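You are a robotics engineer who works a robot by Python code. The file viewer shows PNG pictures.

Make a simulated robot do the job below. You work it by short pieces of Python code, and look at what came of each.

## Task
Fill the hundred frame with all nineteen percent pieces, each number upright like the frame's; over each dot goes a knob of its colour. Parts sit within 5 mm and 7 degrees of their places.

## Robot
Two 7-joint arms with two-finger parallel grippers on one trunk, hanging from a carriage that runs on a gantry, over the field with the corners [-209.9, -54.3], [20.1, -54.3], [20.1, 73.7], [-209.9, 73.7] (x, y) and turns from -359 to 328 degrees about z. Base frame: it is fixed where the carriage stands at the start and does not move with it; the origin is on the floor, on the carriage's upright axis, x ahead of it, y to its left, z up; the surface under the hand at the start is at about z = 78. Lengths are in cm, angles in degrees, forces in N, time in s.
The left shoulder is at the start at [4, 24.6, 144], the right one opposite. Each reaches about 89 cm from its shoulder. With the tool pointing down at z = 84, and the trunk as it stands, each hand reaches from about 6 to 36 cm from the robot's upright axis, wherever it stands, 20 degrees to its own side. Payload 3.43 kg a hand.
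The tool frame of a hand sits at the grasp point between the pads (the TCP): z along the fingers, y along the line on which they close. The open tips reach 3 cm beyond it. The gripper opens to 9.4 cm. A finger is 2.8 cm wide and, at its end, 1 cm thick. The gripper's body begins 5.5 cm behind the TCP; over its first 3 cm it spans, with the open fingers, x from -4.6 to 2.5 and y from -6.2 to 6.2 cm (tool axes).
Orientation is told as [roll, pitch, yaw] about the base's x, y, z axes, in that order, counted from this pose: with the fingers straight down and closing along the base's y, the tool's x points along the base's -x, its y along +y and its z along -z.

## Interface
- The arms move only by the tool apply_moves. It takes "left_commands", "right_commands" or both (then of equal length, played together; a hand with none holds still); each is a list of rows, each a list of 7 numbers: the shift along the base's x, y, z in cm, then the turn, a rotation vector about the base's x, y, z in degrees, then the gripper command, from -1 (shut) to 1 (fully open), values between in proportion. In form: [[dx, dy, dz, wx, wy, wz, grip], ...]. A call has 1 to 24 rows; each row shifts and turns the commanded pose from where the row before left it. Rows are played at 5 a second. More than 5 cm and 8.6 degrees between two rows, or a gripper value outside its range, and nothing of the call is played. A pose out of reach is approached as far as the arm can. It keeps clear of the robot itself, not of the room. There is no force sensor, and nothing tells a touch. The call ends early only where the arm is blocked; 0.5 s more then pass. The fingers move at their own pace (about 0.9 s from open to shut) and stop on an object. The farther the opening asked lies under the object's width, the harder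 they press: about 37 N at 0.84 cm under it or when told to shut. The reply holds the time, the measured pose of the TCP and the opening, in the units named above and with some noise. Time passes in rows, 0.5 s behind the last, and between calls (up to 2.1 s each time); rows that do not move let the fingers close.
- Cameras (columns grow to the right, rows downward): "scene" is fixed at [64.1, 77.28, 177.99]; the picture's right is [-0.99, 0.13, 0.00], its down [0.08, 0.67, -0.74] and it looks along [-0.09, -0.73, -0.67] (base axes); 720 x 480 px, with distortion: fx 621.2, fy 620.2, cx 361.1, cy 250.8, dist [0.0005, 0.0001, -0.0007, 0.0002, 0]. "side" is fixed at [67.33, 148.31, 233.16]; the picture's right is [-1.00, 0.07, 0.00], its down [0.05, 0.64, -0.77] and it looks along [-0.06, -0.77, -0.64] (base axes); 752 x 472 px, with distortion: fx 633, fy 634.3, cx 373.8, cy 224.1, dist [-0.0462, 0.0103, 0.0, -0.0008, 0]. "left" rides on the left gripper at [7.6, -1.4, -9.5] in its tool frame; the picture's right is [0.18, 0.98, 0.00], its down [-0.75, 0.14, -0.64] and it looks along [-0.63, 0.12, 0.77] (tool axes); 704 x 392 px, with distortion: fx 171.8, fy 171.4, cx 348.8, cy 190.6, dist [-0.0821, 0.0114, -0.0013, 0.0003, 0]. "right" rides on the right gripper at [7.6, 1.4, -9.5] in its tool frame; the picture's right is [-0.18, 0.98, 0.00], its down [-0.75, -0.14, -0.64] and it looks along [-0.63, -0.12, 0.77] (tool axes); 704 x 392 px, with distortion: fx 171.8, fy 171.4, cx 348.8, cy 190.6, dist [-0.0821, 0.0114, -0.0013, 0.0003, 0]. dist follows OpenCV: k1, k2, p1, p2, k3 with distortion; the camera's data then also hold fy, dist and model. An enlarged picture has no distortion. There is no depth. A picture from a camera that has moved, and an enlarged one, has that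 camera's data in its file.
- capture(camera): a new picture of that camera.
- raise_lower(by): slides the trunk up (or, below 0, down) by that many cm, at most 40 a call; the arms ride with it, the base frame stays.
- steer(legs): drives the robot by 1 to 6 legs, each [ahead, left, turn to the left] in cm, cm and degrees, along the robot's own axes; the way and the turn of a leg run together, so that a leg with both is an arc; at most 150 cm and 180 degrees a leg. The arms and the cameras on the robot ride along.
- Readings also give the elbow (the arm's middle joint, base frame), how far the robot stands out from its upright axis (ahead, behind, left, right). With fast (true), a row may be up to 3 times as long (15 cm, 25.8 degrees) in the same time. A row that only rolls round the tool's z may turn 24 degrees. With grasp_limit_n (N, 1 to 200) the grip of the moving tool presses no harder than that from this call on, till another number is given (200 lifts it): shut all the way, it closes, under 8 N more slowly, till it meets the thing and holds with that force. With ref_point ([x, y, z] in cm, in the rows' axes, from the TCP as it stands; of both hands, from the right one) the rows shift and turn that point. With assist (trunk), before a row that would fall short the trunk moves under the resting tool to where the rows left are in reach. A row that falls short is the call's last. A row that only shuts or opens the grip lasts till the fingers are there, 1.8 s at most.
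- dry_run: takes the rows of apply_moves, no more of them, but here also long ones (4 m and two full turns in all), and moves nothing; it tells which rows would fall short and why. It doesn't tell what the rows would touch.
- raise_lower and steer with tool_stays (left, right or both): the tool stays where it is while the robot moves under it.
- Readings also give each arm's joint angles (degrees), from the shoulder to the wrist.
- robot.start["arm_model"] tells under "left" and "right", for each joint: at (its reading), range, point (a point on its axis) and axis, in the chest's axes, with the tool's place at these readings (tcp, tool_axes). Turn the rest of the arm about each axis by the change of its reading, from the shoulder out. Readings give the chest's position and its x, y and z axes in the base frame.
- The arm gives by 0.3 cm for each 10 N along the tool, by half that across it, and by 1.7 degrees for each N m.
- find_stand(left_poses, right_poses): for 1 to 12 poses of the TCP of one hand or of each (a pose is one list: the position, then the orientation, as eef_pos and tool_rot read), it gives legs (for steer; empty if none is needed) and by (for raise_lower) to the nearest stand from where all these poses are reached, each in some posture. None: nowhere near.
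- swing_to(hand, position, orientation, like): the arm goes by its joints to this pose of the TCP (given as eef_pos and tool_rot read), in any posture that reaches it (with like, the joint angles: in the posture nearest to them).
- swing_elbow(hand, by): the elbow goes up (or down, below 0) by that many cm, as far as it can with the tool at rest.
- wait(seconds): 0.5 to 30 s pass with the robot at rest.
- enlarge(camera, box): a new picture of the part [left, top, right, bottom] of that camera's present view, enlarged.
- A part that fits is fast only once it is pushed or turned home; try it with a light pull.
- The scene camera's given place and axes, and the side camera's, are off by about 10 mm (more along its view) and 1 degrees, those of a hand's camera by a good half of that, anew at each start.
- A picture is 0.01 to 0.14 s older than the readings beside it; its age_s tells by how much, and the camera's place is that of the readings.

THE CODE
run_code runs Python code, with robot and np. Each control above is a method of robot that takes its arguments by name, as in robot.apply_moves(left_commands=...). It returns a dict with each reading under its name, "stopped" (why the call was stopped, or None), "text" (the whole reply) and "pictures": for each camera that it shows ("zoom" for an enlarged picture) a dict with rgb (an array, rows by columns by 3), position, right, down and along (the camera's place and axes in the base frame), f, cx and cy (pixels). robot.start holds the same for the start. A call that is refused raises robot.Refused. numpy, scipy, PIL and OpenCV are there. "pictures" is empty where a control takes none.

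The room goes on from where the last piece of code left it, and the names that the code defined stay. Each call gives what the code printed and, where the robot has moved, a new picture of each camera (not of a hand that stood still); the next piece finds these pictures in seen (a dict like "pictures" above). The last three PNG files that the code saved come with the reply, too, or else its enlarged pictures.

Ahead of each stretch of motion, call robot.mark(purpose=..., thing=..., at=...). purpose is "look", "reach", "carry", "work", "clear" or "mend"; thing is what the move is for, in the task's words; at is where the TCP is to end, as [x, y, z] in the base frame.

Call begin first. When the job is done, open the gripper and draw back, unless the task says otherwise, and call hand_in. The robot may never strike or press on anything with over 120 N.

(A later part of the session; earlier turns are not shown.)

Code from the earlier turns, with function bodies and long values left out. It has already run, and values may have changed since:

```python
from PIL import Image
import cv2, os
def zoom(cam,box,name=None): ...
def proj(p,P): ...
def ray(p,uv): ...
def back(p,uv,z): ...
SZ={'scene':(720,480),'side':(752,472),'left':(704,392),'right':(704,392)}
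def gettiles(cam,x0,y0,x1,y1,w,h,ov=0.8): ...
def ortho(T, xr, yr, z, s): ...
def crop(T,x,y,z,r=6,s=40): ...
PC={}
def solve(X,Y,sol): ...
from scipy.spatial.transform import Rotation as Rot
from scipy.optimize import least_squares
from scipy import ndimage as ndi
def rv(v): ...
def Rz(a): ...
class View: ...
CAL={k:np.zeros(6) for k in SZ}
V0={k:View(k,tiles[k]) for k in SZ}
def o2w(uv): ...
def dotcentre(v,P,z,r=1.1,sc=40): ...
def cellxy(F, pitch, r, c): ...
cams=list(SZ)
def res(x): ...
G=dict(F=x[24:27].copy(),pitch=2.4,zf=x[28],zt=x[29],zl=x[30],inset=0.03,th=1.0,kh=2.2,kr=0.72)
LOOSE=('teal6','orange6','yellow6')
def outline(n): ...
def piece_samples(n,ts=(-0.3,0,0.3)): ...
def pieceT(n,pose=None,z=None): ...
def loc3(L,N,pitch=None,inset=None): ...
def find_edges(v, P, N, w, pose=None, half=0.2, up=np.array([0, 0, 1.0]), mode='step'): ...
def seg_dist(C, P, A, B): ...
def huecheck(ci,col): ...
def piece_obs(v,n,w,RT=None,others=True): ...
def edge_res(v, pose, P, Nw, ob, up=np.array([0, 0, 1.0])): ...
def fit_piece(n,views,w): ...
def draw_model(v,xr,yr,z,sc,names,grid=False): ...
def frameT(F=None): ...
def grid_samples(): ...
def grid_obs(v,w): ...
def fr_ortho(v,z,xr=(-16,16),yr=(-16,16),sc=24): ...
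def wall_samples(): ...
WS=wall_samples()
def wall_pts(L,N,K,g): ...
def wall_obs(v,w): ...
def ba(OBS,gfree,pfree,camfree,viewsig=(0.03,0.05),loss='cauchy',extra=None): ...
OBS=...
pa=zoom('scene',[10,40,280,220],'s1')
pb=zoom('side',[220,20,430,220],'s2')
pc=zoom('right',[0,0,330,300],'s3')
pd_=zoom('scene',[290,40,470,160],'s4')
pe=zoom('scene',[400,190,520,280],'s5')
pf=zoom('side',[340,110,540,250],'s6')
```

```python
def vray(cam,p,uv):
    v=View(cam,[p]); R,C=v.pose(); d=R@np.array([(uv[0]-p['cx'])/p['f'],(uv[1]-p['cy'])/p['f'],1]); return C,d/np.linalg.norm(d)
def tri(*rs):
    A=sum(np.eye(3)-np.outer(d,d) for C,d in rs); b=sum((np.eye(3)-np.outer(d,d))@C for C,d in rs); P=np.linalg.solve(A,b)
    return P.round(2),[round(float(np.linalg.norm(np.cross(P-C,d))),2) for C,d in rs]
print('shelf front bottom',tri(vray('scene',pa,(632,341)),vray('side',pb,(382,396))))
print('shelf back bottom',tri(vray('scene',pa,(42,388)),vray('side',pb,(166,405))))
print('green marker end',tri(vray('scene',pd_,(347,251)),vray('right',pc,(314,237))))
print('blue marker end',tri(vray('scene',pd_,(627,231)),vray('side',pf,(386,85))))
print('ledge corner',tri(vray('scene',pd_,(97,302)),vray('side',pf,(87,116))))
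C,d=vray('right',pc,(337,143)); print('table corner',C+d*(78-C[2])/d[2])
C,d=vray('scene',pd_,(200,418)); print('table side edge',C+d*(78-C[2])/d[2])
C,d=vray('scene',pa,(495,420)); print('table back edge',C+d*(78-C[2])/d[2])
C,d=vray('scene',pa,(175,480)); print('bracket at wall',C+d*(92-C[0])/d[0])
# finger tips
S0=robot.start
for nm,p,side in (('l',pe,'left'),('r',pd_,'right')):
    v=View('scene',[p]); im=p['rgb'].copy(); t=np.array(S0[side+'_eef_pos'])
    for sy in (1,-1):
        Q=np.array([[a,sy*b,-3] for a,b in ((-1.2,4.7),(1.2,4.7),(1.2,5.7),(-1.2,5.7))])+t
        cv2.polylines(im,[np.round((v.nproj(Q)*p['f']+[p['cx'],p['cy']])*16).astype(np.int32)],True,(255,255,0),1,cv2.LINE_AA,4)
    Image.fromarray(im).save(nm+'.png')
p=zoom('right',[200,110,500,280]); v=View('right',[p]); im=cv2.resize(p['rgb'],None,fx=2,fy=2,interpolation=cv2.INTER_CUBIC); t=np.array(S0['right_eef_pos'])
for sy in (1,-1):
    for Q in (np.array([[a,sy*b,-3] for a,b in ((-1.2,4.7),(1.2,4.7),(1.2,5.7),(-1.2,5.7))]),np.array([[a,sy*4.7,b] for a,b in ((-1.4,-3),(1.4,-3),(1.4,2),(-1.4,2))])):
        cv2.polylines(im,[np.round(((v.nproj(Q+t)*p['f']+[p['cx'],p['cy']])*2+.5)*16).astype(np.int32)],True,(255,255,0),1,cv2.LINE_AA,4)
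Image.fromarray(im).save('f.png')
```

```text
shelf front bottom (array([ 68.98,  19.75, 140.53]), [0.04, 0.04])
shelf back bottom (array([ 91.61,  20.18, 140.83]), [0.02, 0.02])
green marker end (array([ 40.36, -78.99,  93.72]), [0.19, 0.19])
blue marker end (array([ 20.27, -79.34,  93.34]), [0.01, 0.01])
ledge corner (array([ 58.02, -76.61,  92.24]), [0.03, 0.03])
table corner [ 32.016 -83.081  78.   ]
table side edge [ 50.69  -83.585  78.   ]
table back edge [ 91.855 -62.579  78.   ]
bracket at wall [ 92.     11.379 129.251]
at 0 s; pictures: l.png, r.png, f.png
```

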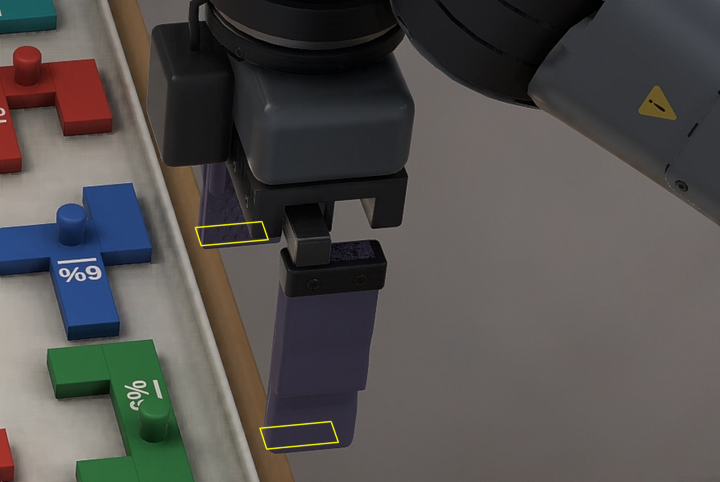

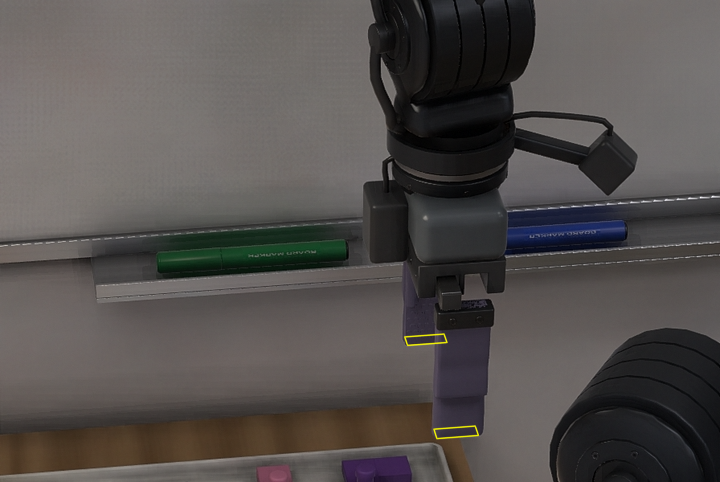

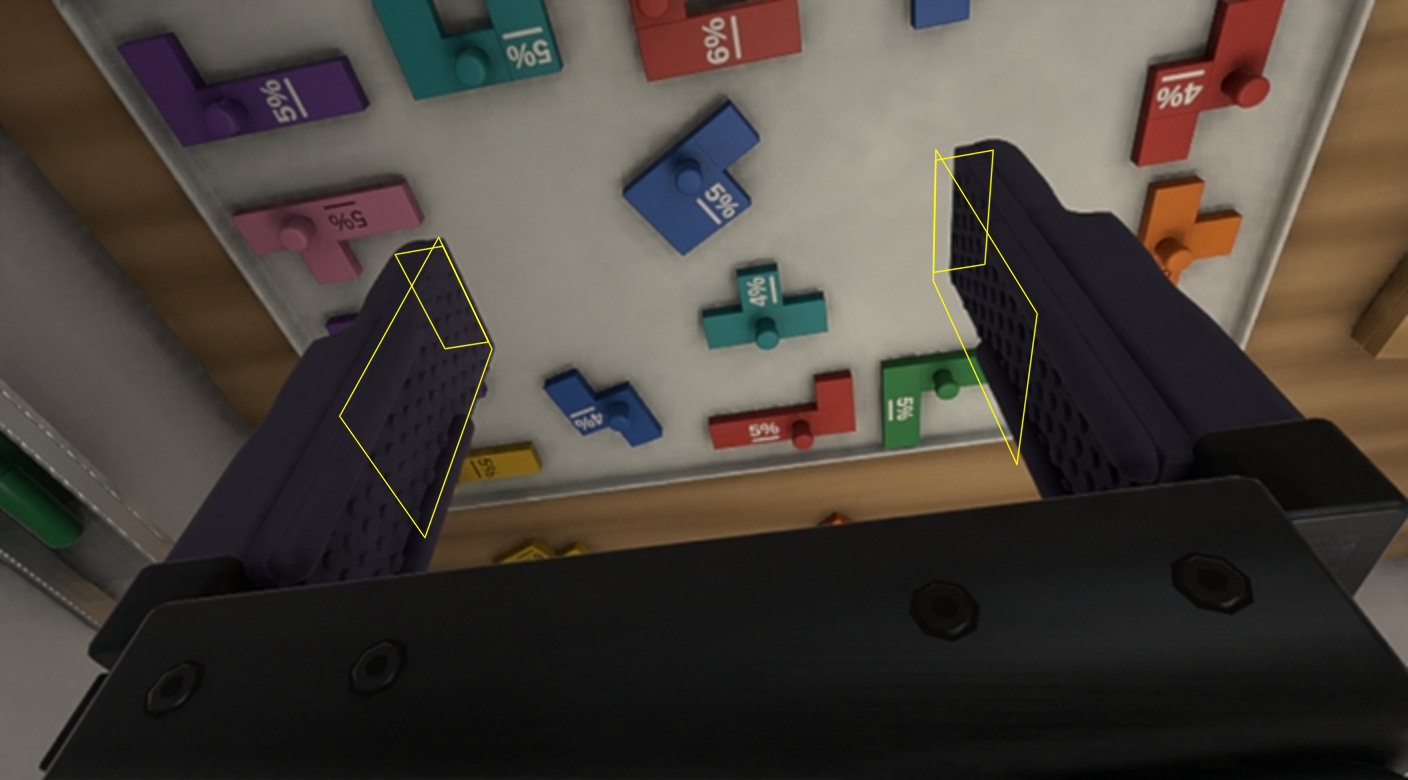

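```python
# gripper rail width from the hand picture
R,C=v.pose()
for uv in ((160,605),(1255,478),(1192,432),(1330,420),(240,560),(150,565)):
    nn=(np.array(uv)/2-[p['cx'],p['cy']])/p['f']; print(uv,(v.back(nn,t[2]+5.5)-t).round(2))
AM=robot.start['arm_model']
def fk(side,q,full=False):
    m=AM[side]; R=np.eye(3); t=np.zeros(3); ax=[];pt=[]
    for i in range(7):
        a=np.array(m['axis'][i],float); a/=np.linalg.norm(a); p=np.array(m['point'][i],float)
        ax.append(R@a); pt.append(R@p+t)
        th=np.radians(q[i]-m['at'][i]); K=np.array([[0,-a[2],a[1]],[a[2],0,-a[0]],[-a[1],a[0],0]]); Ri=np.eye(3)+np.sin(th)*K+(1-np.cos(th))*K@K
        t=R@(p-Ri@p)+t; R=R@Ri
    P=R@np.array(m['tcp'])+t; Rt=R@np.array(m['tool_axes']).T
    if full: return P,Rt,np.array(ax),np.array(pt)
    return P,Rt
RT0=np.diag([-1.,1,-1])
def toolR(rpy): return Rot.from_euler('xyz',rpy,degrees=True).as_matrix()@RT0
def ik(side,P,Rt,q0,iters=60,centre=0.0):
    rg=np.array(AM[side]['range']); q=np.array(q0,float); mid=rg.mean(1); hw=(rg[:,1]-rg[:,0])/2
    for it in range(iters):
        p,R,ax,pt=fk(side,q,True); e=np.r_[(P-p)/30,Rot.from_matrix(Rt@R.T).as_rotvec()]
        J=np.vstack([np.cross(ax,p-pt).T/30,ax.T]); Jp=J.T@np.linalg.inv(J@J.T+1e-4*np.eye(6))
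        u=(q-mid)/hw; g=-centre*np.sign(u)*abs(u)**7/hw*100 if it<iters-8 else 0*u
        dq=np.degrees(Jp@e+(np.eye(7)-Jp@J)@g); dq*=min(1,15/max(abs(dq).max(),1e-9)); q=np.clip(q+dq,rg[:,0],rg[:,1])
    p,R,ax,pt=fk(side,q,True)
    return q,np.linalg.norm(P-p)+np.degrees(np.linalg.norm(Rot.from_matrix(Rt@R.T).as_rotvec()))*0.3,pt
for side in ('left','right'):
    P,R,ax,pt=fk(side,[0]*7,True); print(side,P,'\n',ax.round(2),'\n',pt.round(1))
tg={'near':(37.8,-24.5),'nearR':(40.2,-70.4),'farR':(66,-70.5),'looseR':(79.4,-67.7),'looseL':(80,-25.6),'frFL':(65.3,12.2),'frFR':(63.8,-7),'frNL':(51,14.9),'frNR':(44.7,-5.9)}
qr=np.array(AM['right']['at'])
for ch in ((10,0,124),(15,-3,120),(20,-3,120),(20,-3,128),(15,-3,112)):
    print(ch)
    for k,xy in tg.items():
        q,e,pt=ik('right',np.array([*xy,83.])-ch,toolR([0,0,100]),qr,80,0.3); print('  ',k,q.round(0),round(e,2),'elbow',(pt[3]+ch).round(0))
```

```text
(160, 605) [-2.25 -4.63  5.5 ]
(1255, 478) [-2.23  5.07  5.5 ]
(1192, 432) [-2.87  4.46  5.5 ]
(1330, 420) [-2.81  5.42  5.5 ]
(240, 560) [-2.75 -3.47  5.5 ]
(150, 565) [-2.84 -4.3   5.5 ]
left [  3.999  24.625 -88.998] 
 [[ 0. -1.  0.]
 [ 1.  0. -0.]
 [ 0.  0.  1.]
 [-0. -1.  0.]
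 [ 1.  0. -0.]
 [-0. -1. -0.]
 [ 0. -0.  1.]] 
 [[  4.   17.3   0. ]
 [  4.   24.6   0. ]
 [  4.   24.6 -10.2]
 [  7.1  24.6 -33.9]
 [  4.   24.6 -62.2]
 [  4.   24.6 -70. ]
 [  4.   24.6 -75.5]]
right [  3.995 -24.629 -88.987] 
 [[ 0. -1.  0.]
 [-1.  0. -0.]
 [ 0. -0. -1.]
 [ 0. -1.  0.]
 [-1. -0.  0.]
 [ 0. -1.  0.]
 [ 0. -0. -1.]] 
 [[  4.  -17.3   0. ]
 [  4.  -24.6   0. ]
 [  4.  -24.6 -10.2]
 [  7.1 -24.6 -33.9]
 [  4.  -24.6 -62.2]
 [  4.  -24.6 -70. ]
 [  4.  -24.6 -75.5]]
(10, 0, 124)
   near [  83.   56. -117.  133.  -68.  -25.   64.] 0.0 elbow [ 35. -51. 120.]
   nearR [ 26.  89. -53.  72. -64.   7. -25.] 0.0 elbow [ 17. -58. 122.]
   farR [  53.   37.   24.   21.   -1.  -82. -141.] 4.58 elbow [ 37. -46. 110.]
   looseR [  65.   37.   15.    6.   -0.  -77. -132.] 16.52 elbow [ 39. -46. 115.]
   looseL [ 59.   2.  -0.  24. -14. -83. -88.] 0.0 elbow [ 45. -26. 109.]
   frFL [  86.  -23. -144.   32.  -52.   40.   68.] 10.2 elbow [ 44. -10. 119.]
   frFR [  88.   10. -116.   72.  -64.    6.   54.] 0.0 elbow [ 48. -28. 122.]
   frNL [  84.  -18. -112.   66.  -70.    3.   75.] 0.0 elbow [ 45. -11. 119.]
   frNR [  91.   16. -119.  113.  -63.  -10.   85.] 0.0 elbow [ 47. -31. 123.]
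(15, -3, 120)
   near [  93.   47. -124.  144.  -69.  -24.   84.] 1.86 elbow [ 44. -51. 120.]
   nearR [  8. 107. -52.  94. -46.  14. -10.] 0.0 elbow [ 20. -61. 128.]
   farR [  85.   45. -135.   23.  -62.   42.  -20.] 0.0 elbow [ 44. -50. 116.]
   looseR [  60.   33.   17.   20.   -0.  -86. -133.] 6.77 elbow [ 45. -47. 109.]
   looseL [  89.   12. -121.   41.  -68.   22.   24.] 0.0 elbow [ 53. -32. 118.]
   frFL [  89.  -23. -121.   41.  -68.   22.   62.] 5.09 elbow [ 49. -12. 118.]
   frFR [  96.   10. -118.   87.  -64.    7.   67.] 0.0 elbow [ 53. -31. 122.]
   frNL [  90.  -22. -110.   74.  -70.    6.   87.] 0.0 elbow [ 49. -12. 119.]
   frNR [  98.    8. -118.  122.  -63.   -7.  100.] 0.0 elbow [ 53. -30. 123.]
(20, -3, 120)
   near [  90.   45. -127.  144.  -71.  -32.   93.] 8.69 elbow [ 50. -50. 118.]
   nearR [ 13. 113. -65. 100. -37.  15.  -9.] 0.0 elbow [ 23. -60. 131.]
   farR [  88.   62. -114.   46.  -70.   17.  -23.] 0.0 elbow [ 42. -56. 118.]
   looseR [  77.   34. -147.    3.   -1.   76.   42.] 18.89 elbow [ 52. -45. 111.]
   looseL [  93.   23. -118.   65.  -66.   13.   34.] 0.0 elbow [ 56. -38. 120.]
   frFL [  90.  -21. -114.   59.  -70.   12.   71.] 0.0 elbow [ 55. -13. 119.]
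   frFR [  97.   12. -118.   98.  -63.    3.   75.] 0.0 elbow [ 58. -32. 122.]
   frNL [  90.  -23. -110.   82.  -71.    3.   95.] 0.0 elbow [ 54. -12. 119.]
   frNR [  97.    4. -119.  128.  -63.  -11.  110.] 0.0 elbow [ 58. -27. 123.]
(20, -3, 128)
   near [  68.   50. -119.  139.  -68.  -44.   75.] 0.0 elbow [ 46. -52. 117.]
   nearR [  4. 102. -62.  92. -32.  11. -10.] 0.0 elbow [ 25. -61. 133.]
   farR [  72.   54. -109.   31.  -62.   22.  -26.] 0.0 elbow [ 45. -53. 120.]
   looseR [  51.   31.   22.   22.   -1.  -79. -135.] 4.74 elbow [ 48. -46. 113.]
   looseL [  80.   20. -111.   53.  -65.    7.   27.] 0.0 elbow [ 56. -36. 121.]
   frFL [  74.  -23. -108.   42.  -72.   -2.   57.] 0.15 elbow [ 53. -12. 119.]
   frFR [  83.   11. -115.   89.  -63.   -6.   67.] 0.0 elbow [ 57. -32. 123.]
   frNL [  73.  -22. -109.   71.  -73.  -10.   84.] 0.0 elbow [ 53. -12. 118.]
   frNR [  82.    6. -121.  118.  -65.  -22.   99.] 0.0 elbow [ 57. -29. 122.]
(15, -3, 112)
   near [ 113.   49. -122.  144.  -71.   -7.   91.] 11.23 elbow [ 42. -52. 120.]
   nearR [ 12. 117. -50.  99. -50.  21.  -8.] 0.0 elbow [ 18. -59. 125.]
   farR [  97.   48. -135.   29.  -73.   37.  -26.] 0.0 elbow [ 43. -51. 113.]
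   looseR [  97.   37. -147.   21.   -0.   76.   45.] 29.36 elbow [ 47. -47. 113.]
   looseL [ 100.   14. -126.   51.  -69.   29.   29.] 0.0 elbow [ 52. -33. 116.]
   frFL [ 102.  -23. -121.   51.  -68.   30.   69.] 1.81 elbow [ 49. -12. 117.]
   frFR [ 108.   10. -119.   93.  -63.   16.   72.] 0.0 elbow [ 52. -31. 121.]
   frNL [ 105.  -21. -109.   81.  -67.   18.   94.] 0.0 elbow [ 49. -13. 119.]
   frNR [ 112.    9. -115.  128.  -61.    5.  106.] 0.0 elbow [ 51. -30. 123.]
at 0 s; pictures: none, as the robot has not moved
```

```python
from scipy.optimize import linprog
names=list(PC); own={c:n for n in PC for c in PC[n]['gcells']}
# gaps: (a, b, axis): b lies on the + side of a along that frame axis
pairs=set()
for (r,c),n in own.items():
    for ax,(dr,dc) in enumerate(((-1,0),(0,-1))):
        m=own.get((r+dr,c+dc),'W+')
        if m!=n: pairs.add((n,m,ax))
        if (r-dr,c-dc) not in own: pairs.add(('W-',n,ax))
OFF={n:np.zeros(2) for n in names}
from scipy.optimize import minimize
for ax in (0,1):
    pp=[q for q in pairs if q[2]==ax]
    def gaps(x):
        d=dict(zip(names,x)); return np.array([d.get(b,0)-d.get(a,0)+(0.24 if 'W' in a+b else 0.08) for a,b,_ in pp])
    s=minimize(lambda x:np.exp(-gaps(x)/0.03).sum()*100,np.zeros(19),method='BFGS')
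    for n,vv in zip(names,s.x): OFF[n][ax]=vv
    print(ax,sorted([(round(float(g),3),a,b) for g,(a,b,_) in zip(gaps(s.x),pp)])[:30])
def goal_pose(n,F=None):
    F=G['F'] if F is None else F
    return np.r_[cellxy(F,2.4,*PC[n]['goal'])+Rz(F[2])[:2,:2]@OFF[n],F[2]]
for n in names: print(n,OFF[n],goal_pose(n))
# reach map, right arm, tool down
rng=np.random.default_rng(0); N=3000000
rg=np.array(AM['right']['range'])
def rotv(a,th,v): return v*np.cos(th)[:,None]+np.cross(a,v)*np.sin(th)[:,None]+a*((a*v).sum(1)*(1-np.cos(th)))[:,None]
q=np.c_[rng.uniform(-20,130,N),rng.uniform(-23,120,N),rng.uniform(-147,60,N),rng.uniform(2,144,N)]; th=np.radians(q)
def chain(v,upto):
    A=[(0,-1,0),(-1,0,0),(0,0,-1),(0,-1,0)]; v=np.broadcast_to(np.array(v,float),(N,3))
    for i in range(upto-1,-1,-1): v=rotv(np.broadcast_to(np.array(A[i],float),(N,3)),th[:,i],v)
    return v
E=chain([3.1,0,-33.9],3); ex=chain([1,0,0],4); ez=chain([0,0,1],4); ey=np.cross(ez,ex); Q=E-3.1*ex-28.3*ez
up=np.c_[ex[:,2],ey[:,2],ez[:,2]]
j5=np.degrees(np.arctan(up[:,1]/up[:,2])); s5,c5=np.sin(np.radians(j5)),np.cos(np.radians(j5))
u=ey*s5[:,None]+ez*c5[:,None]; j6=np.degrees(np.arctan2(-up[:,0],u[:,2]))
TC=Q-7.8*u+[4,-24.62,-19]
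qq=np.c_[q,j5,j6]; MG=np.minimum(qq-rg[:6,0],rg[:6,1]-qq); MG[:,3]=np.minimum(qq[:,3]-18,144-qq[:,3]); MG=MG.min(1)
print(fk('right',np.r_[qq[0],0]),TC[0],qq[0])
k=MG>0; TC,qq,MG,E=TC[k],qq[k],MG[k],E[k]; print(len(TC))
```

```text
0 [(0.109, 'teal5', 'W+'), (0.112, 'W-', 'green5'), (0.112, 'pink6', 'red4'), (0.112, 'red4', 'green6'), (0.113, 'W-', 'red5'), (0.113, 'pink5', 'blue6'), (0.114, 'green6', 'yellow6'), (0.116, 'purple5', 'W+'), (0.117, 'W-', 'blue5'), (0.118, 'blue6', 'orange5'), (0.118, 'orange5', 'teal6'), (0.118, 'teal6', 'purple5'), (0.119, 'red6', 'W+'), (0.12, 'purple6', 'pink5'), (0.121, 'teal4', 'pink6'), (0.122, 'blue4', 'teal5'), (0.127, 'red5', 'orange6'), (0.13, 'yellow6', 'red6'), (0.131, 'green5', 'yellow5'), (0.131, 'green6', 'blue4'), (0.131, 'yellow5', 'pink6'), (0.136, 'blue5', 'teal4'), (0.136, 'orange6', 'pink5'), (0.139, 'blue5', 'purple6'), (0.14, 'yellow6', 'teal5'), (0.141, 'green5', 'teal4'), (0.143, 'pink6', 'green6'), (0.143, 'red5', 'purple6'), (0.152, 'pink5', 'orange5'), (0.153, 'orange5', 'red6')]
1 [(0.078, 'yellow6', 'red6'), (0.079, 'teal5', 'blue4'), (0.08, 'green6', 'yellow6'), (0.08, 'yellow6', 'green6'), (0.081, 'blue4', 'teal5'), (0.082, 'red6', 'yellow6'), (0.102, 'W-', 'yellow5'), (0.107, 'purple5', 'W+'), (0.109, 'orange6', 'W+'), (0.109, 'purple6', 'orange6'), (0.11, 'pink6', 'green5'), (0.111, 'red4', 'pink6'), (0.112, 'blue6', 'purple5'), (0.114, 'yellow5', 'red4'), (0.115, 'blue5', 'red5'), (0.115, 'green5', 'teal4'), (0.116, 'teal4', 'blue5'), (0.119, 'red5', 'purple6'), (0.121, 'pink5', 'blue6'), (0.126, 'green6', 'orange5'), (0.126, 'orange5', 'teal6'), (0.128, 'red6', 'orange5'), (0.13, 'teal6', 'blue6'), (0.133, 'W-', 'blue4'), (0.134, 'W-', 'teal5'), (0.135, 'orange5', 'pink5'), (0.136, 'W-', 'red4'), (0.138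, 'blue6', 'W+'), (0.144, 'red4', 'green6'), (0.144, 'teal5', 'red6')]
teal6 [0.086 0.052] [ 64.441   7.557 -10.721]
orange6 [-0.08   0.131] [ 51.037  15.06  -10.721]
yellow6 [ 0.071 -0.041] [ 60.265  -1.517 -10.721]
pink6 [-0.026 -0.074] [ 50.285  -2.104 -10.721]
green5 [-0.128 -0.043] [ 45.92    1.196 -10.721]
red5 [-0.127  0.063] [ 45.369  11.179 -10.721]
blue4 [ 0.088 -0.107] [ 59.377  -6.302 -10.721]
yellow5 [-0.077 -0.138] [ 44.613  -5.981 -10.721]
orange5 [0.048 0.006] [ 59.232   6.054 -10.721]
teal4 [-0.067 -0.008] [ 51.149   2.684 -10.721]
purple6 [-0.064  0.102] [ 49.708   7.955 -10.721]
red4 [ 0.005 -0.104] [ 52.222  -4.944 -10.721]
blue5 [-0.123  0.028] [ 46.831   5.981 -10.721]
pink5 [-0.024  0.061] [ 54.456   7.014 -10.721]
green6 [ 0.037 -0.04 ] [ 55.516  -0.618 -10.721]
blue6 [0.009 0.102] [ 57.747  11.318 -10.721]
red6 [ 0.121 -0.042] [ 65.477  -0.063 -10.721]
teal5 [ 0.131 -0.106] [ 64.135  -7.202 -10.721]
purple5 [0.124 0.133] [ 65.387  12.346 -10.721]
(array([ 19.232, -33.703,   4.591]), array([[-0.914,  0.405, -0.   ],
       [ 0.405,  0.914, -0.   ],
       [-0.   , -0.   , -1.   ]])) [ 19.235 -33.677   4.531] [ 75.544   0.059  26.901 140.412 -30.521 149.569]
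1144768
at 0 s; pictures: none, as the robot has not moved
```

```python
MAP={}
ims=[]
for dz in (-28,-34,-40,-46):
    row=[]
    for fam in ('out','down'):
        k=(abs(TC[:,2]-dz)<1.5)&((qq[:,4]<-25)&(qq[:,5]>-60)&(qq[:,5]<45) if fam=='out' else (qq[:,5]<-50))
        M=np.zeros((50,80)); i=((TC[k,0]+10)/2).astype(int); j=((TC[k,1]+100)/2).astype(int); ok=(i>=0)&(i<50)&(j>=0)&(j<80)
        np.maximum.at(M,(i[ok],j[ok]),MG[k][ok]); MAP[dz,fam]=M
        im=cv2.applyColorMap(np.clip(cv2.resize(M[::-1,::-1],None,fx=7,fy=7,interpolation=cv2.INTER_NEAREST)*8,0,255).astype(np.uint8),cv2.COLORMAP_JET)[...,::-1].copy()
        for xx in range(0,90,20): cv2.line(im,(0,int((90-xx)*3.5)),(560,int((90-xx)*3.5)),(255,255,255),1); cv2.putText(im,str(xx),(2,int((90-xx)*3.5)),0,0.4,(255,255,255))
        for yy in range(-80,60,20): cv2.line(im,(int((60-yy)*3.5),0),(int((60-yy)*3.5),350),(255,255,255),1); cv2.putText(im,str(yy),(int((60-yy)*3.5),12),0,0.4,(255,255,255))
        cv2.putText(im,f'{dz} {fam}',(20,335),0,0.6,(255,255,255),2); row.append(im)
    ims.append(np.hstack(row))
Image.fromarray(np.vstack(ims)).save('a.png')
```

```text
at 0 s; pictures: a.png
```

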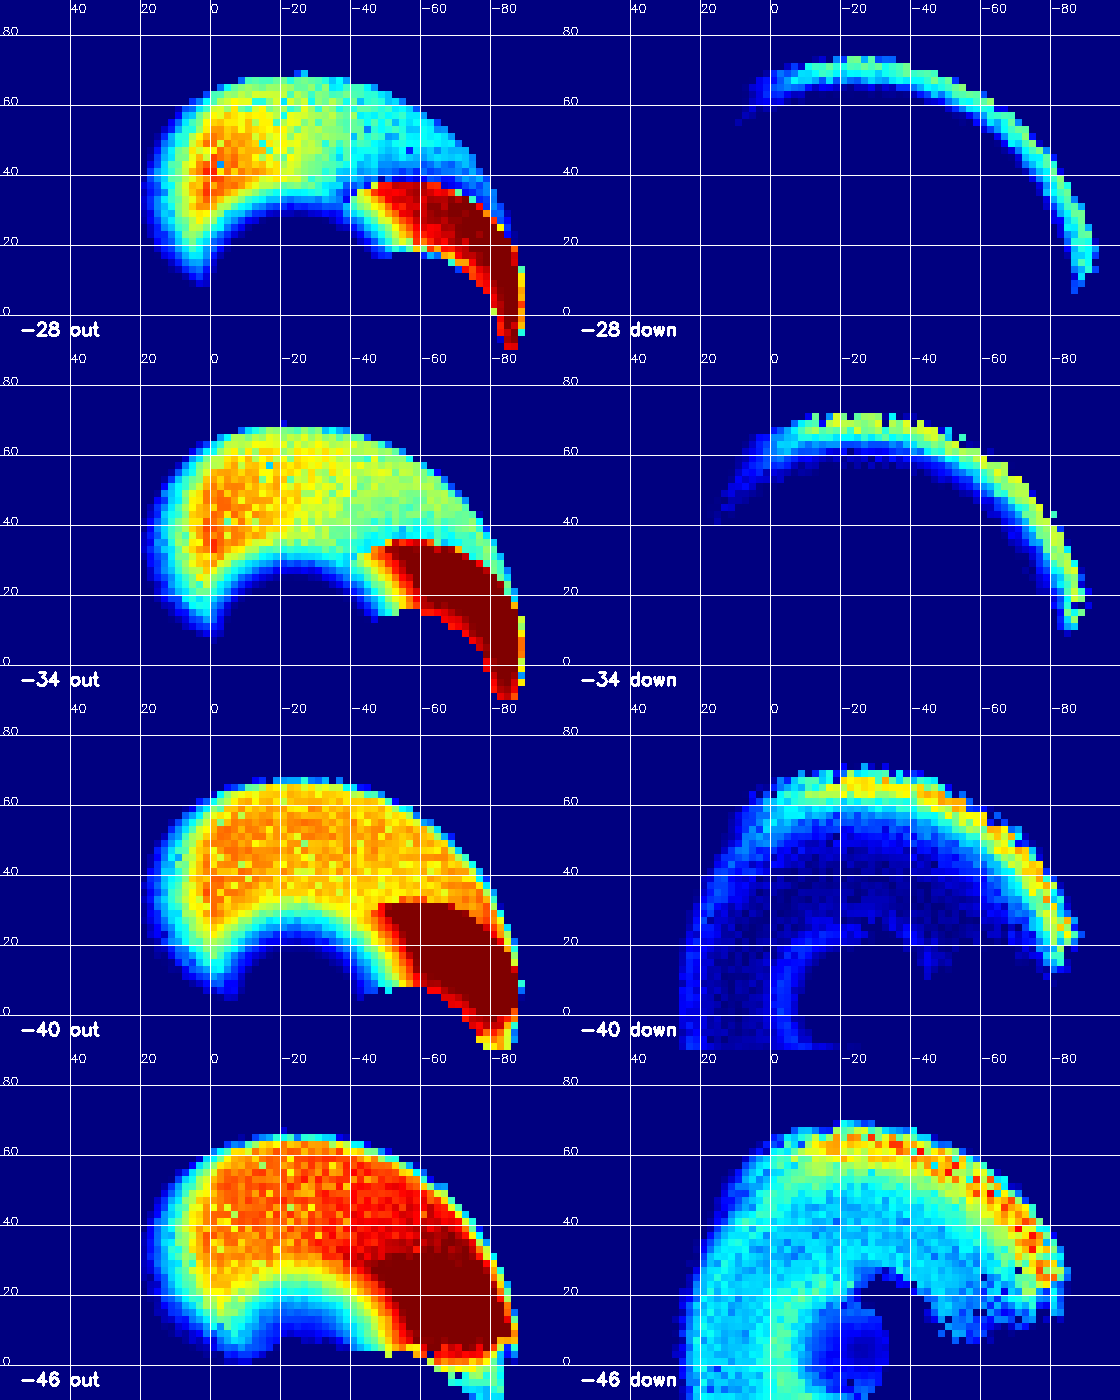

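```python
def fam_map(dz):
    k=(abs(TC[:,2]-dz)<1.5)&(qq[:,4]<-25)&(qq[:,5]>-65)&(qq[:,5]<45)
    M=np.zeros((50,80)); i=((TC[k,0]+10)/2).astype(int); j=((TC[k,1]+100)/2).astype(int); ok=(i>=0)&(i<50)&(j>=0)&(j<80)
    np.maximum.at(M,(i[ok],j[ok]),MG[k][ok]); return ndi.gaussian_filter(M,0.6)
MM=np.minimum(fam_map(-45),fam_map(-40))
def marg(st,xy):
    l=(np.atleast_2d(xy)-st[:2])@Rz(st[2])[:2,:2]
    return ndi.map_coordinates(MM,[(l[:,0]+10)/2-.5,(l[:,1]+100)/2-.5],order=1)
ST=[np.array([x,y,h],float) for x in np.arange(-6,20.1,2) for y in np.arange(-30,12,2) for h in range(-10,50,10)]
A=np.array([[marg(st,np.linspace(PC[n]['pose'][:2],goal_pose(n)[:2],7)).min() for n in names] for st in ST])
b=A.min(1).argmax(); print('one',ST[b],A[b].round(0))
for hs in ([0],[10],[20],[30],[-10,0,10,20,30,40]):
    I=[i for i,st in enumerate(ST) if st[2] in hs]; B=A[I]; best=(-1,)
    for a in range(len(I)):
        m=np.maximum(B[a],B); sc=m.min(1)+0.1*m.mean(1); j=sc.argmax()
        if sc[j]>best[0]: best=(sc[j],I[a],I[j])
    print(hs,ST[best[1]],ST[best[2]]); print(A[best[1]].round(0)); print(A[best[2]].round(0))
print(names)
```

```text
one [ 12. -12.  20.] [17.  8.  2. 21. 21. 12. 20. 17. 20. 20. 18. 14. 11. 15.  2.  1.  8. 14.  4.]
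[0] [ 20. -16.   0.] [20.  6.  0.]
[ 0.  0.  7.  8.  2.  0. 13. 10.  0.  2.  0. 12.  0.  0.  6.  0.  2. 10.  0.]
[22.  8.  0. 21. 18. 16. 21.  0. 21. 19. 17. 12. 11. 17.  1.  8. 18. 20. 16.]
[10] [14.  0. 10.] [ 16. -18.  10.]
[22.  9.  0. 21. 21. 19. 21.  4. 21. 21. 20. 14. 13. 19.  1.  8. 17. 20. 16.]
[ 0.  0. 13. 14.  9.  0. 19. 16.  1.  8.  1. 17.  2.  1.  9.  0.  3.  9.  0.]
[20] [ 2.  4. 20.] [ 16. -10.  20.]
[ 0.  0.  0. 21. 21. 21. 12.  0. 21. 21.  0. 20. 20. 21. 14. 20. 22. 21. 19.]
[21. 10. 13. 21. 19. 14. 21. 12. 18. 17. 13.  7.  5. 10.  0.  0.  4.  2.  1.]
[30] [-2.  0. 30.] [ 12. -14.  30.]
[ 0.  0.  0. 21. 21. 21. 20.  0. 21. 21.  2. 20. 20. 22. 14. 20. 21. 20. 16.]
[22. 16. 14. 21. 21. 19. 20. 13. 20. 18. 14.  9.  6.  1.  0.  0.  2.  0.  0.]
[-10, 0, 10, 20, 30, 40] [ 0.  4. 20.] [  8. -20.  40.]
[ 0.  0.  0. 21. 22. 18.  3.  0. 21. 21.  0. 21. 21. 15. 16. 21. 22. 21. 14.]
[22. 19. 21. 20. 20. 21. 20. 16. 20. 19. 16. 12.  7.  0.  2.  0.  1.  0.  0.]
['teal6', 'orange6', 'yellow6', 'pink6', 'green5', 'red5', 'blue4', 'yellow5', 'orange5', 'teal4', 'purple6', 'red4', 'blue5', 'pink5', 'green6', 'blue6', 'red6', 'teal5', 'purple5']
at 0 s; pictures: none, as the robot has not moved
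```

```python
LOG=[]
def show(r,side='right'):
    LOG.append({k:v for k,v in r.items() if k!='pictures'})
    print('t',r['clock'],'stopped',r['stopped'],'pos',r[side+'_eef_pos'],'rot',r[side+'_tool_rot'],'open',r[side+'_opening'],'q',r[side+'_joint angles'],'chest',r['chest position'])
def leg_to(cur,tgt):
    th=np.radians(tgt[2]-cur[2]); d=Rz(-cur[2]-np.degrees(th)/2)[:2,:2]@(np.array(tgt[:2])-cur[:2])
    k=1 if abs(th)<1e-6 else (th/2)/np.sin(th/2)
    return [float(d[0]*k),float(d[1]*k),float(tgt[2]-cur[2])]
robot.mark(purpose='reach',thing='pink 6% piece',at=[55.4,-27.8,88.2])
r=robot.steer(legs=[leg_to(np.zeros(3),[2,4,20])]); print(r['text'])
V1=View('right',gettiles('right',120,0,704,260,117,65))
r=robot.raise_lower(by=-16); print(r['text'])
```

```text
clock: 1.6
left_eef_pos: [40.41, 12.31, 105.47]
left_tool_rot: [-0.1, 0.0, 20.2]
left_opening: 9.38
left_joint angles: [14.1, -7.3, -44.5, 99.4, 11.5, -114.9, 34.3]
left_elbow: [9.05, 26.07, 112.22]
right_eef_pos: [55.5, -27.79, 104.22]
right_tool_rot: [0.0, 0.0, 20.1]
right_opening: 9.41
right_joint angles: [30.7, 72.0, -40.2, 96.8, -83.7, -16.4, 106.4]
right_elbow: [32.79, -44.38, 134.76]
trunk travel left (down, up): [-59.3, 18.8]
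robot x, y, heading: [1.66, 4.19, 19.9]
stands out: [45.0, 9.4, 31.0, 63.5]
chest position: [1.98, 3.87, 144.02]
chest axes: [[0.9391, 0.3436, -0.0001], [-0.3436, 0.9391, -0.0003], [0.0001, 0.0003, 1.0]]
clock: 4.1
left_eef_pos: [40.26, 12.24, 89.27]
left_tool_rot: [0.0, 0.0, 20.2]
left_opening: 9.38
left_joint angles: [13.9, -7.2, -44.4, 99.3, 11.2, -114.6, 34.4]
left_elbow: [9.09, 26.0, 96.78]
right_eef_pos: [55.45, -27.82, 88.11]
right_tool_rot: [0.0, 0.0, 20.1]
right_opening: 9.41
right_joint angles: [30.3, 71.8, -40.1, 96.6, -83.4, -16.6, 106.1]
right_elbow: [32.56, -44.42, 118.7]
trunk travel left (down, up): [-43.3, 34.8]
robot x, y, heading: [1.67, 4.2, 19.9]
stands out: [45.0, 9.4, 31.0, 63.5]
chest position: [2.03, 3.91, 128.36]
chest axes: [[0.939, 0.344, 0.0], [-0.344, 0.939, 0.0], [0.0, 0.0, 1.0]]
at 4 s; pictures: scene, right, left, side, 141_zoom.png, 142_zoom.png, 143_zoom.png
```

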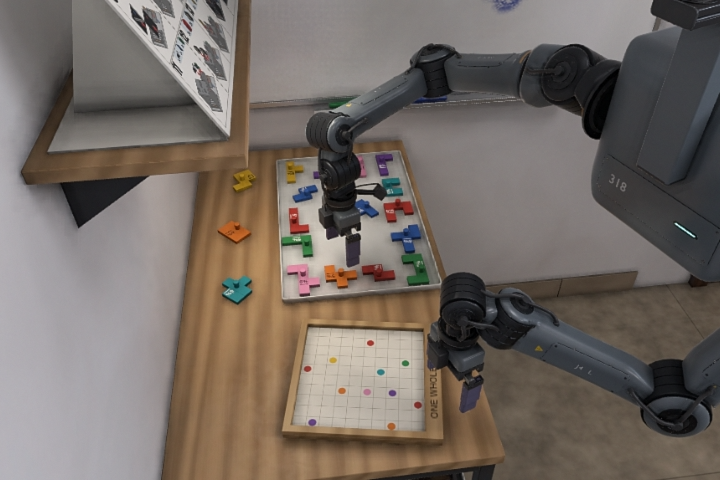

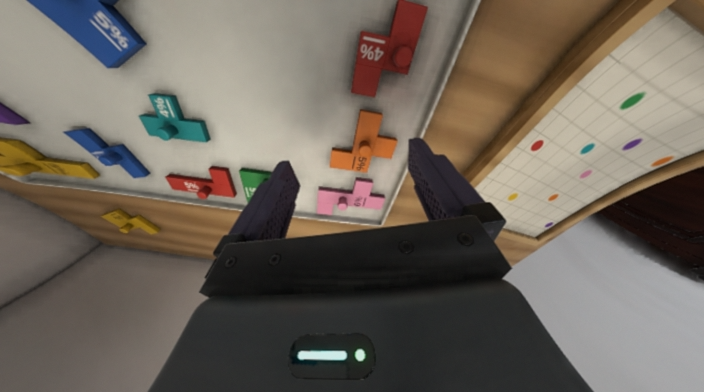

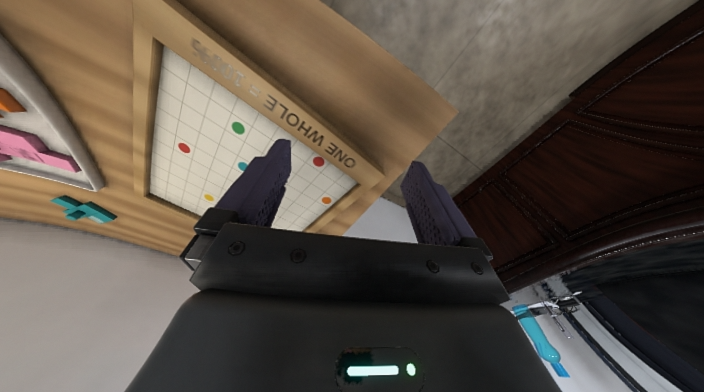

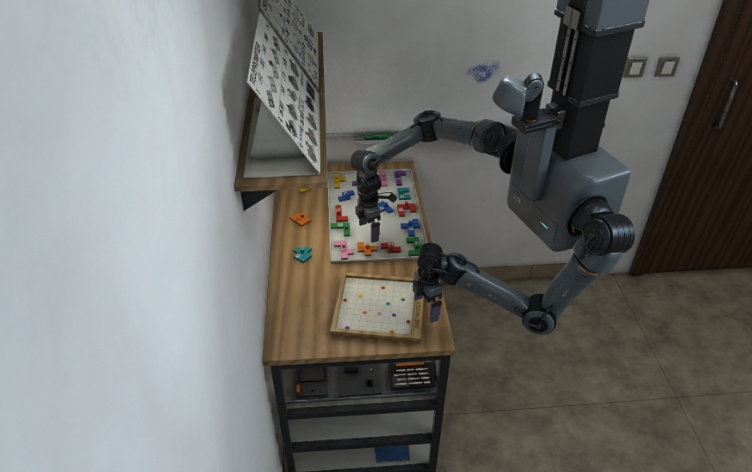

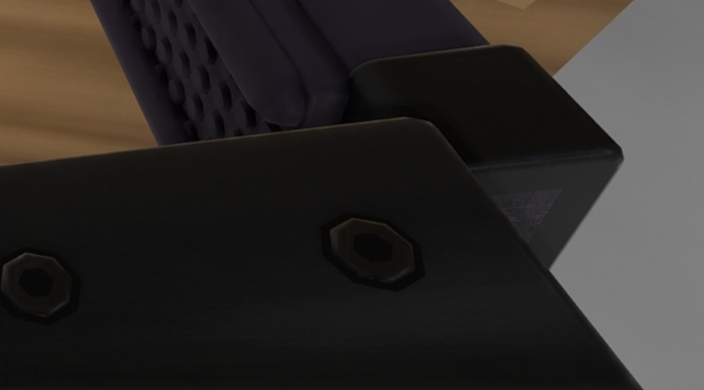

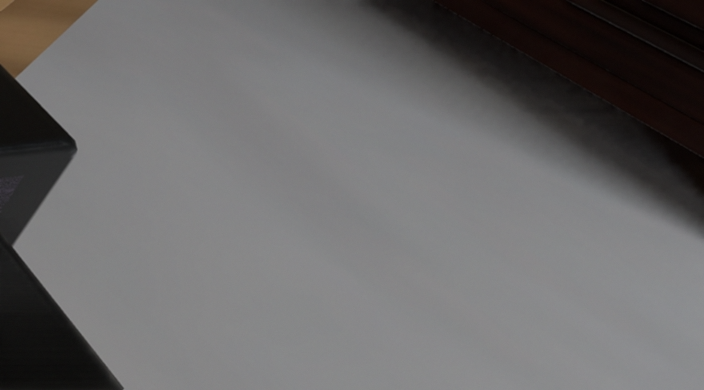

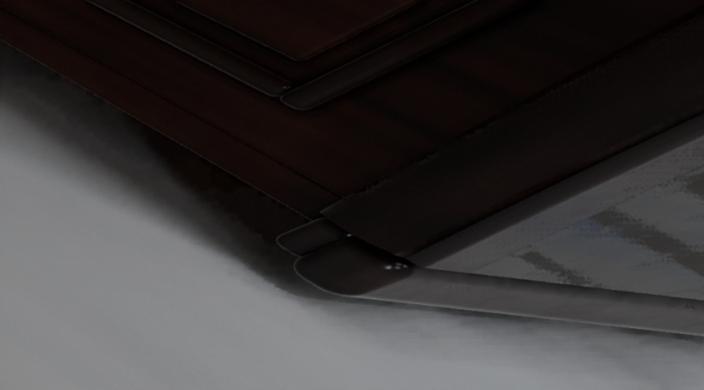

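```python
V2=View('right',gettiles('right',0,0,704,250,117,65))
V2l=View('left',gettiles('left',0,0,450,250,117,65))
def model_pts(o):
    n=o['n']
    if n=='grid':
        R,t=frameT(); Pl,Nl=loc3(o['L'],o['N'],None,0); return Pl@R.T+t+[0,0,G['zf']],Nl@R.T
    if n=='wall': return wall_pts(o['L'],o['N'],o['K'],G)
    R,t=pieceT(n); Pl,Nl=loc3(o['L'],o['N']); return Pl@R.T+t,Nl@R.T
def align(v,ws=(0.35,0.25,0.14,0.1),ns=None,prior=(0.2,0.3),frame=True):
    ns=names if ns is None else ns
    for w in ws:
        O=([grid_obs(v,w),wall_obs(v,w)] if frame else [])+[piece_obs(v,n,w) for n in ns]; O=[o for o in O if len(o['L'])>=3]
        PN=[model_pts(o) for o in O]; P=np.vstack([a for a,b in PN]); Nw=np.vstack([b for a,b in PN]); ob=np.vstack([o['ob'] for o in O])
        sc=max(0.015,w/7)
        def f(d):
            r=edge_res(v,v.pose(None,d),P,Nw,ob)/sc; r=np.sign(r)*np.sqrt(np.log1p(r*r))
            return np.r_[r,d[:3]/prior[0],d[3:]/prior[1]]
        v.d=least_squares(f,v.d).x
    r=edge_res(v,v.pose(),P,Nw,ob); print('align',v.cam,v.d,len(r),np.median(abs(r)).round(4))
    return O
OB0=list(OBS); NEW=[]
for v in (V1,V2,V2l): NEW+=align(v)
RES=ba(OB0+NEW,['F','zf','zt','zl','inset','hin','hout','hbot','zw'],names,cams)
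for v in (V0['right'],V0['left'],V1,V2,V2l): print(v.d)
for n in names: print(n,PC[n]['pose'])
Image.fromarray(draw_model(V2,(38,72),(-62,-15),G['zt'],30,PC)).save('a.png')
```

```text
align right [ 0.172 -0.072  0.231  0.006  0.003  0.005] 613 0.0099
align right [ 0.135  0.002  0.05  -0.016  0.034  0.065] 461 0.0084
align left [ 0.015 -0.076 -0.02   0.014  0.065 -0.024] 240 0.0082
scene [ 0.853 -0.731  0.582  0.494 -0.476  0.333] [0.161 0.19  0.173 0.009 0.082 0.074]
side [ 0.162 -0.637  0.315  0.243  0.194  0.027] [0.284 0.197 0.174 0.01  0.085 0.071]
left [-0.08  -0.271  0.411 -0.276  0.074  0.153] [0.095 0.148 0.185 0.037 0.079 0.091]
right [ 0.055  0.093  0.203  0.153 -0.02   0.175] [0.111 0.158 0.195 0.03  0.076 0.089]
F [ 54.796   3.038 -10.685] [0.078 0.132 0.111]
zf 79.6 [0.22]
zt 79.574 [0.22]
zl 79.067 [0.22]
inset 0.038 [0.001]
hin 12.199 [0.003]
hout 13.501 [0.003]
hbot 15.184 [0.004]
zw 80.56 [0.22]
scene 902 med 0.0077; side 854 med 0.0109; left 943 med 0.0077; right 1775 med 0.0095; 
[-0.042  0.012 -0.081 -0.001  0.008 -0.03 ]
[ 0.032  0.     0.012 -0.008 -0.031  0.007]
[ 0.033 -0.033  0.128  0.016 -0.03  -0.016]
[ 0.011  0.038 -0.046 -0.01   0.027  0.043]
[-0.031 -0.013 -0.015  0.004  0.028 -0.008]
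teal6 [ 79.712 -25.766 137.354]
orange6 [ 79.993 -46.485 133.039]
yellow6 [ 79.203 -67.8    26.928]
pink6 [ 64.595 -27.028 -89.827]
green5 [ 63.104 -37.444  89.418]
red5 [ 65.807 -46.434 179.987]
blue4 [ 62.008 -57.626  15.392]
yellow5 [ 65.814 -70.645  90.071]
orange5 [ 56.003 -25.837  89.984]
teal4 [ 57.209 -47.627 -89.948]
purple6 [ 56.035 -69.438  90.058]
red4 [ 47.406 -24.639   0.02 ]
blue5 [ 46.922 -50.127 119.923]
pink5 [ 46.212 -70.579  -0.112]
green6 [ 37.607 -24.642   0.072]
blue6 [ 38.814 -37.935  90.051]
red6 [ 38.817 -50.019 -90.028]
teal5 [ 40.016 -58.518   0.021]
purple5 [ 40.011 -70.607 -90.021]
at 4 s; pictures: a.png
```

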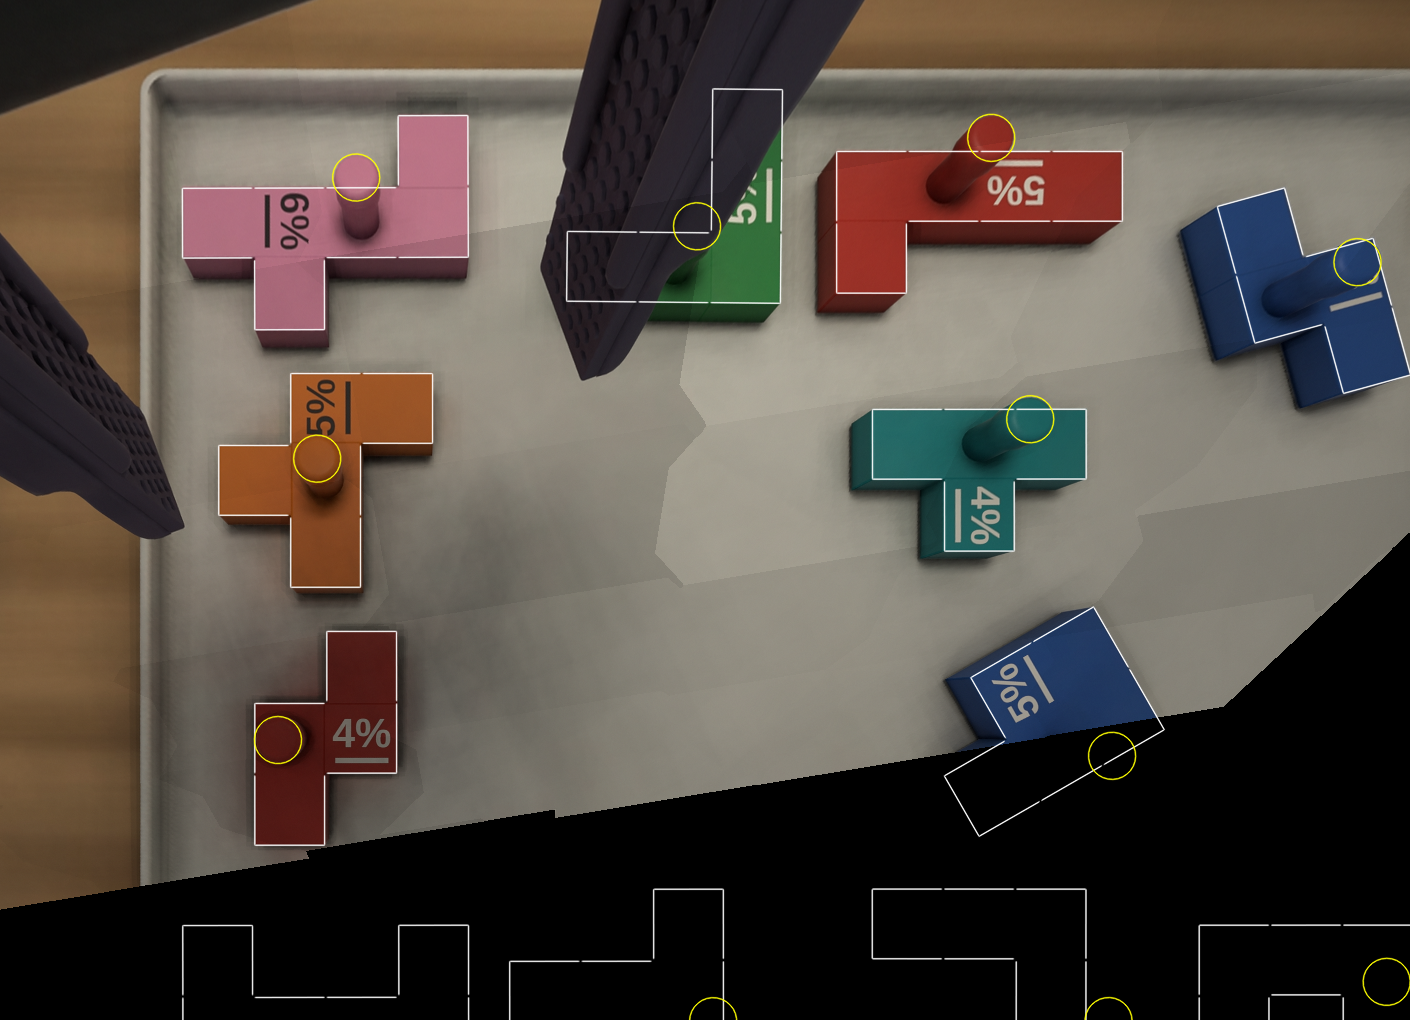

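```python
def bez(pts,n=60):
    pts=np.array(pts,float); t=np.linspace(0,1,n)[:,None,None]; P=np.repeat(pts[None],n,0)
    while P.shape[1]>1: P=P[:,:-1]*(1-t)+P[:,1:]*t
    return P[:,0]
def arch(A,B,za,zb,zt,lead=7.0):
    # straight up to za, round over at zt, straight down from zb
    A=np.array(A,float);B=np.array(B,float); d=B[:2]-A[:2]; L=np.linalg.norm(d); u=np.r_[d/max(L,1e-6),0]; ld=min(lead,L/2)
    A1=np.r_[A[:2],za];A2=np.r_[A[:2],zt];B1=np.r_[B[:2],zb];B2=np.r_[B[:2],zt]
    segs=[bez([A,A1]),bez([A1,A2,A2+u*ld]),bez([A2+u*ld,B2-u*ld],200),bez([B2-u*ld,B2,B1]),bez([B1,B])]
    P=np.vstack(segs); s=np.r_[0,np.cumsum(np.linalg.norm(np.diff(P,axis=0),axis=1))]
    return P,s,(s[60],s[-61])
def timed(P,s,win,dyaw,acc=1.1,v0=0.9,v1=0.45,vmax=4.7,dec=0.8):
    L=s[-1]; S=np.linspace(0,L,800); Pp=np.c_[[np.interp(S,s,P[:,i]) for i in range(3)]].T
    u=np.clip((S-win[0])/max(win[1]-win[0],1e-6),0,1); e=0.12
    g=np.minimum(1,np.minimum(u,1-u)/e); f=np.cumsum(g); f=f/f[-1]
    v=np.minimum(vmax,np.minimum(np.sqrt(v0**2+2*acc*S),np.sqrt(v1**2+2*dec*(L-S))))
    dt=np.maximum(np.diff(S)/v[1:],abs(dyaw)*np.diff(f)/8.3); T=np.r_[0,np.cumsum(dt)]; n=int(np.ceil(T[-1]))
    tt=np.linspace(0,T[-1],n+1)
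    return np.c_[[np.interp(tt,T,Pp[:,i]) for i in range(3)]].T,np.interp(tt,T,f)
def gcmd(op): return float(np.clip(-1+2*op/9.4,-1,1))
def mkrows(P,f,dyaw,g,tilt=None):
    n=len(P)-1; g=np.broadcast_to(g,(n,)); rows=[]
    for i in range(n):
        w=np.array([0,0,dyaw*(f[i+1]-f[i])])
        if tilt is not None and i>=n-3: w[:2]+=np.array(tilt)/min(3,n)
        rows.append([*map(float,P[i+1]-P[i]),*map(float,w),float(g[i])])
    return rows
CMD=dict(p=np.array([55.47,-27.80,88.13]),yaw=20.1)
def play(rows,left=None,**kw):
    global LAST
    if left is not None: kw['left_commands']=left
    r=robot.apply_moves(right_commands=rows,**kw); a=np.array(rows).sum(0); CMD['p']=CMD['p']+a[:3]; CMD['yaw']+=a[5]; LAST=r
    show(r); print('   rows',len(rows),'cmd',CMD['p'].round(3),round(CMD['yaw'],2),'err',(np.array(r['right_eef_pos'])-CMD['p']).round(2))
    if r['stopped']: print(r['text']); raise RuntimeError('stopped')
    return r
pl=robot.start['pictures']['left']; print('cabinet foot',back(pl,np.array([[487,177.],[553,254]]),0.))
A=CMD['p']; B=np.r_[PC['pink6']['pose'][:2],85.6]
P=bez([A,A+[4,0.3,0],B+[0,0,2.2],B],200); s=np.r_[0,np.cumsum(np.linalg.norm(np.diff(P,axis=0),axis=1))]
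nrow=12; u=np.linspace(0,1,nrow+1); u=u*u*(3-2*u)
Pp=np.c_[[np.interp(u*s[-1],s,P[:,i]) for i in range(3)]].T
rr=mkrows(Pp,u,60.,[gcmd(o) for o in np.r_[np.linspace(8.5,3.0,7),[3.0]*5]])
LA=np.array([40.26,12.24,89.27]); LB=np.array([23,45.6,93]); Pl=bez([LA,LA+[-1,16,4],LB],200); sl=np.r_[0,np.cumsum(np.linalg.norm(np.diff(Pl,axis=0),axis=1))]
ll=mkrows(np.c_[[np.interp(u*sl[-1],sl,Pl[:,i]) for i in range(3)]].T,u,0.,1.)
print(np.linalg.norm(np.array(ll)[:,:3],axis=1).max(),np.array(rr)[:,5].max())
d=robot.dry_run(left_commands=ll,right_commands=rr); print(d['text'])
```

```text
cabinet foot [[ 89.021 125.457   0.   ]
 [194.307 343.073   0.   ]]
4.778924158849773 7.430555555555557
left hand would fall short: row 2, 3, 4, 5, 6, 7, 8, 9, 10, 11 (row 2: joint 6 at its end (1 is at the shoulder); short by 2.0 cm and 0.0 degrees; another posture of the arm reaches the last pose; with assist the robot looks for a place from which the rows are in reach)
at 4 s; pictures: scene, side
```

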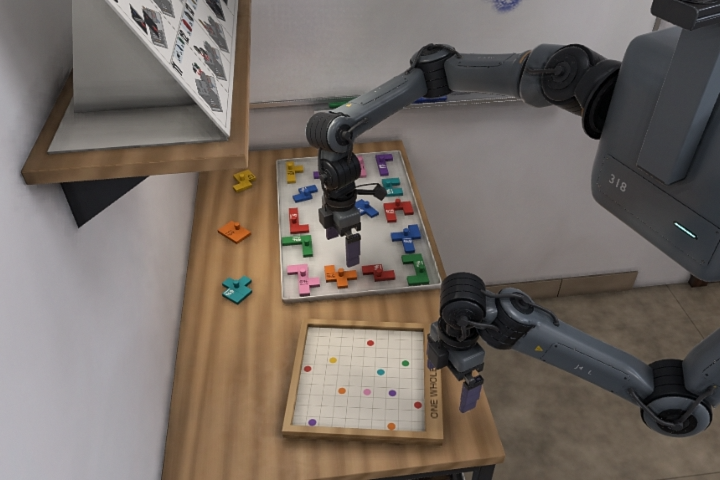

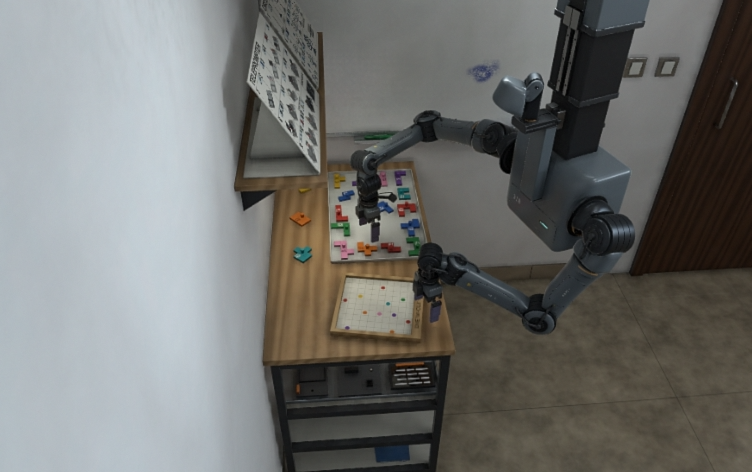

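```python
ch=np.array([2.0,3.9,128.3]); Rh=Rz(20.1)
q0=np.array([13.9,-7.2,-44.4,99.3,11.2,-114.6,34.4]); q1=np.array([2,2,5,104,0,-92,34.])
Ps=[];Rs=[]
for a in u:
    p_,R_=fk('left',q0+(q1-q0)*a); Ps.append(Rh@p_+ch); Rs.append(Rh@R_)
print(np.array(Ps).round(1))
ll=[[*map(float,Ps[i+1]-Ps[i]),*map(float,np.degrees(Rot.from_matrix(Rs[i+1]@Rs[i].T).as_rotvec())),1.] for i in range(nrow)]
print(np.linalg.norm(np.array(ll)[:,:3],axis=1).max(),np.linalg.norm(np.array(ll)[:,3:6],axis=1).max())
d=robot.dry_run(left_commands=ll,right_commands=rr); print(d['text'])
```

```text
[[40.3 12.2 89.5]
 [40.5 12.8 89.3]
 [41.  14.4 89. ]
 [41.7 17.  88.4]
 [42.3 20.4 87.6]
 [42.6 24.5 86.7]
 [42.5 29.1 85.8]
 [41.9 33.8 84.9]
 [40.9 38.4 84.2]
 [39.6 42.5 83.7]
 [38.4 45.7 83.4]
 [37.4 47.9 83.3]
 [37.1 48.7 83.2]]
4.848202746521888 5.219127810356862
every row is in reach
at 4 s; pictures: scene, side
```

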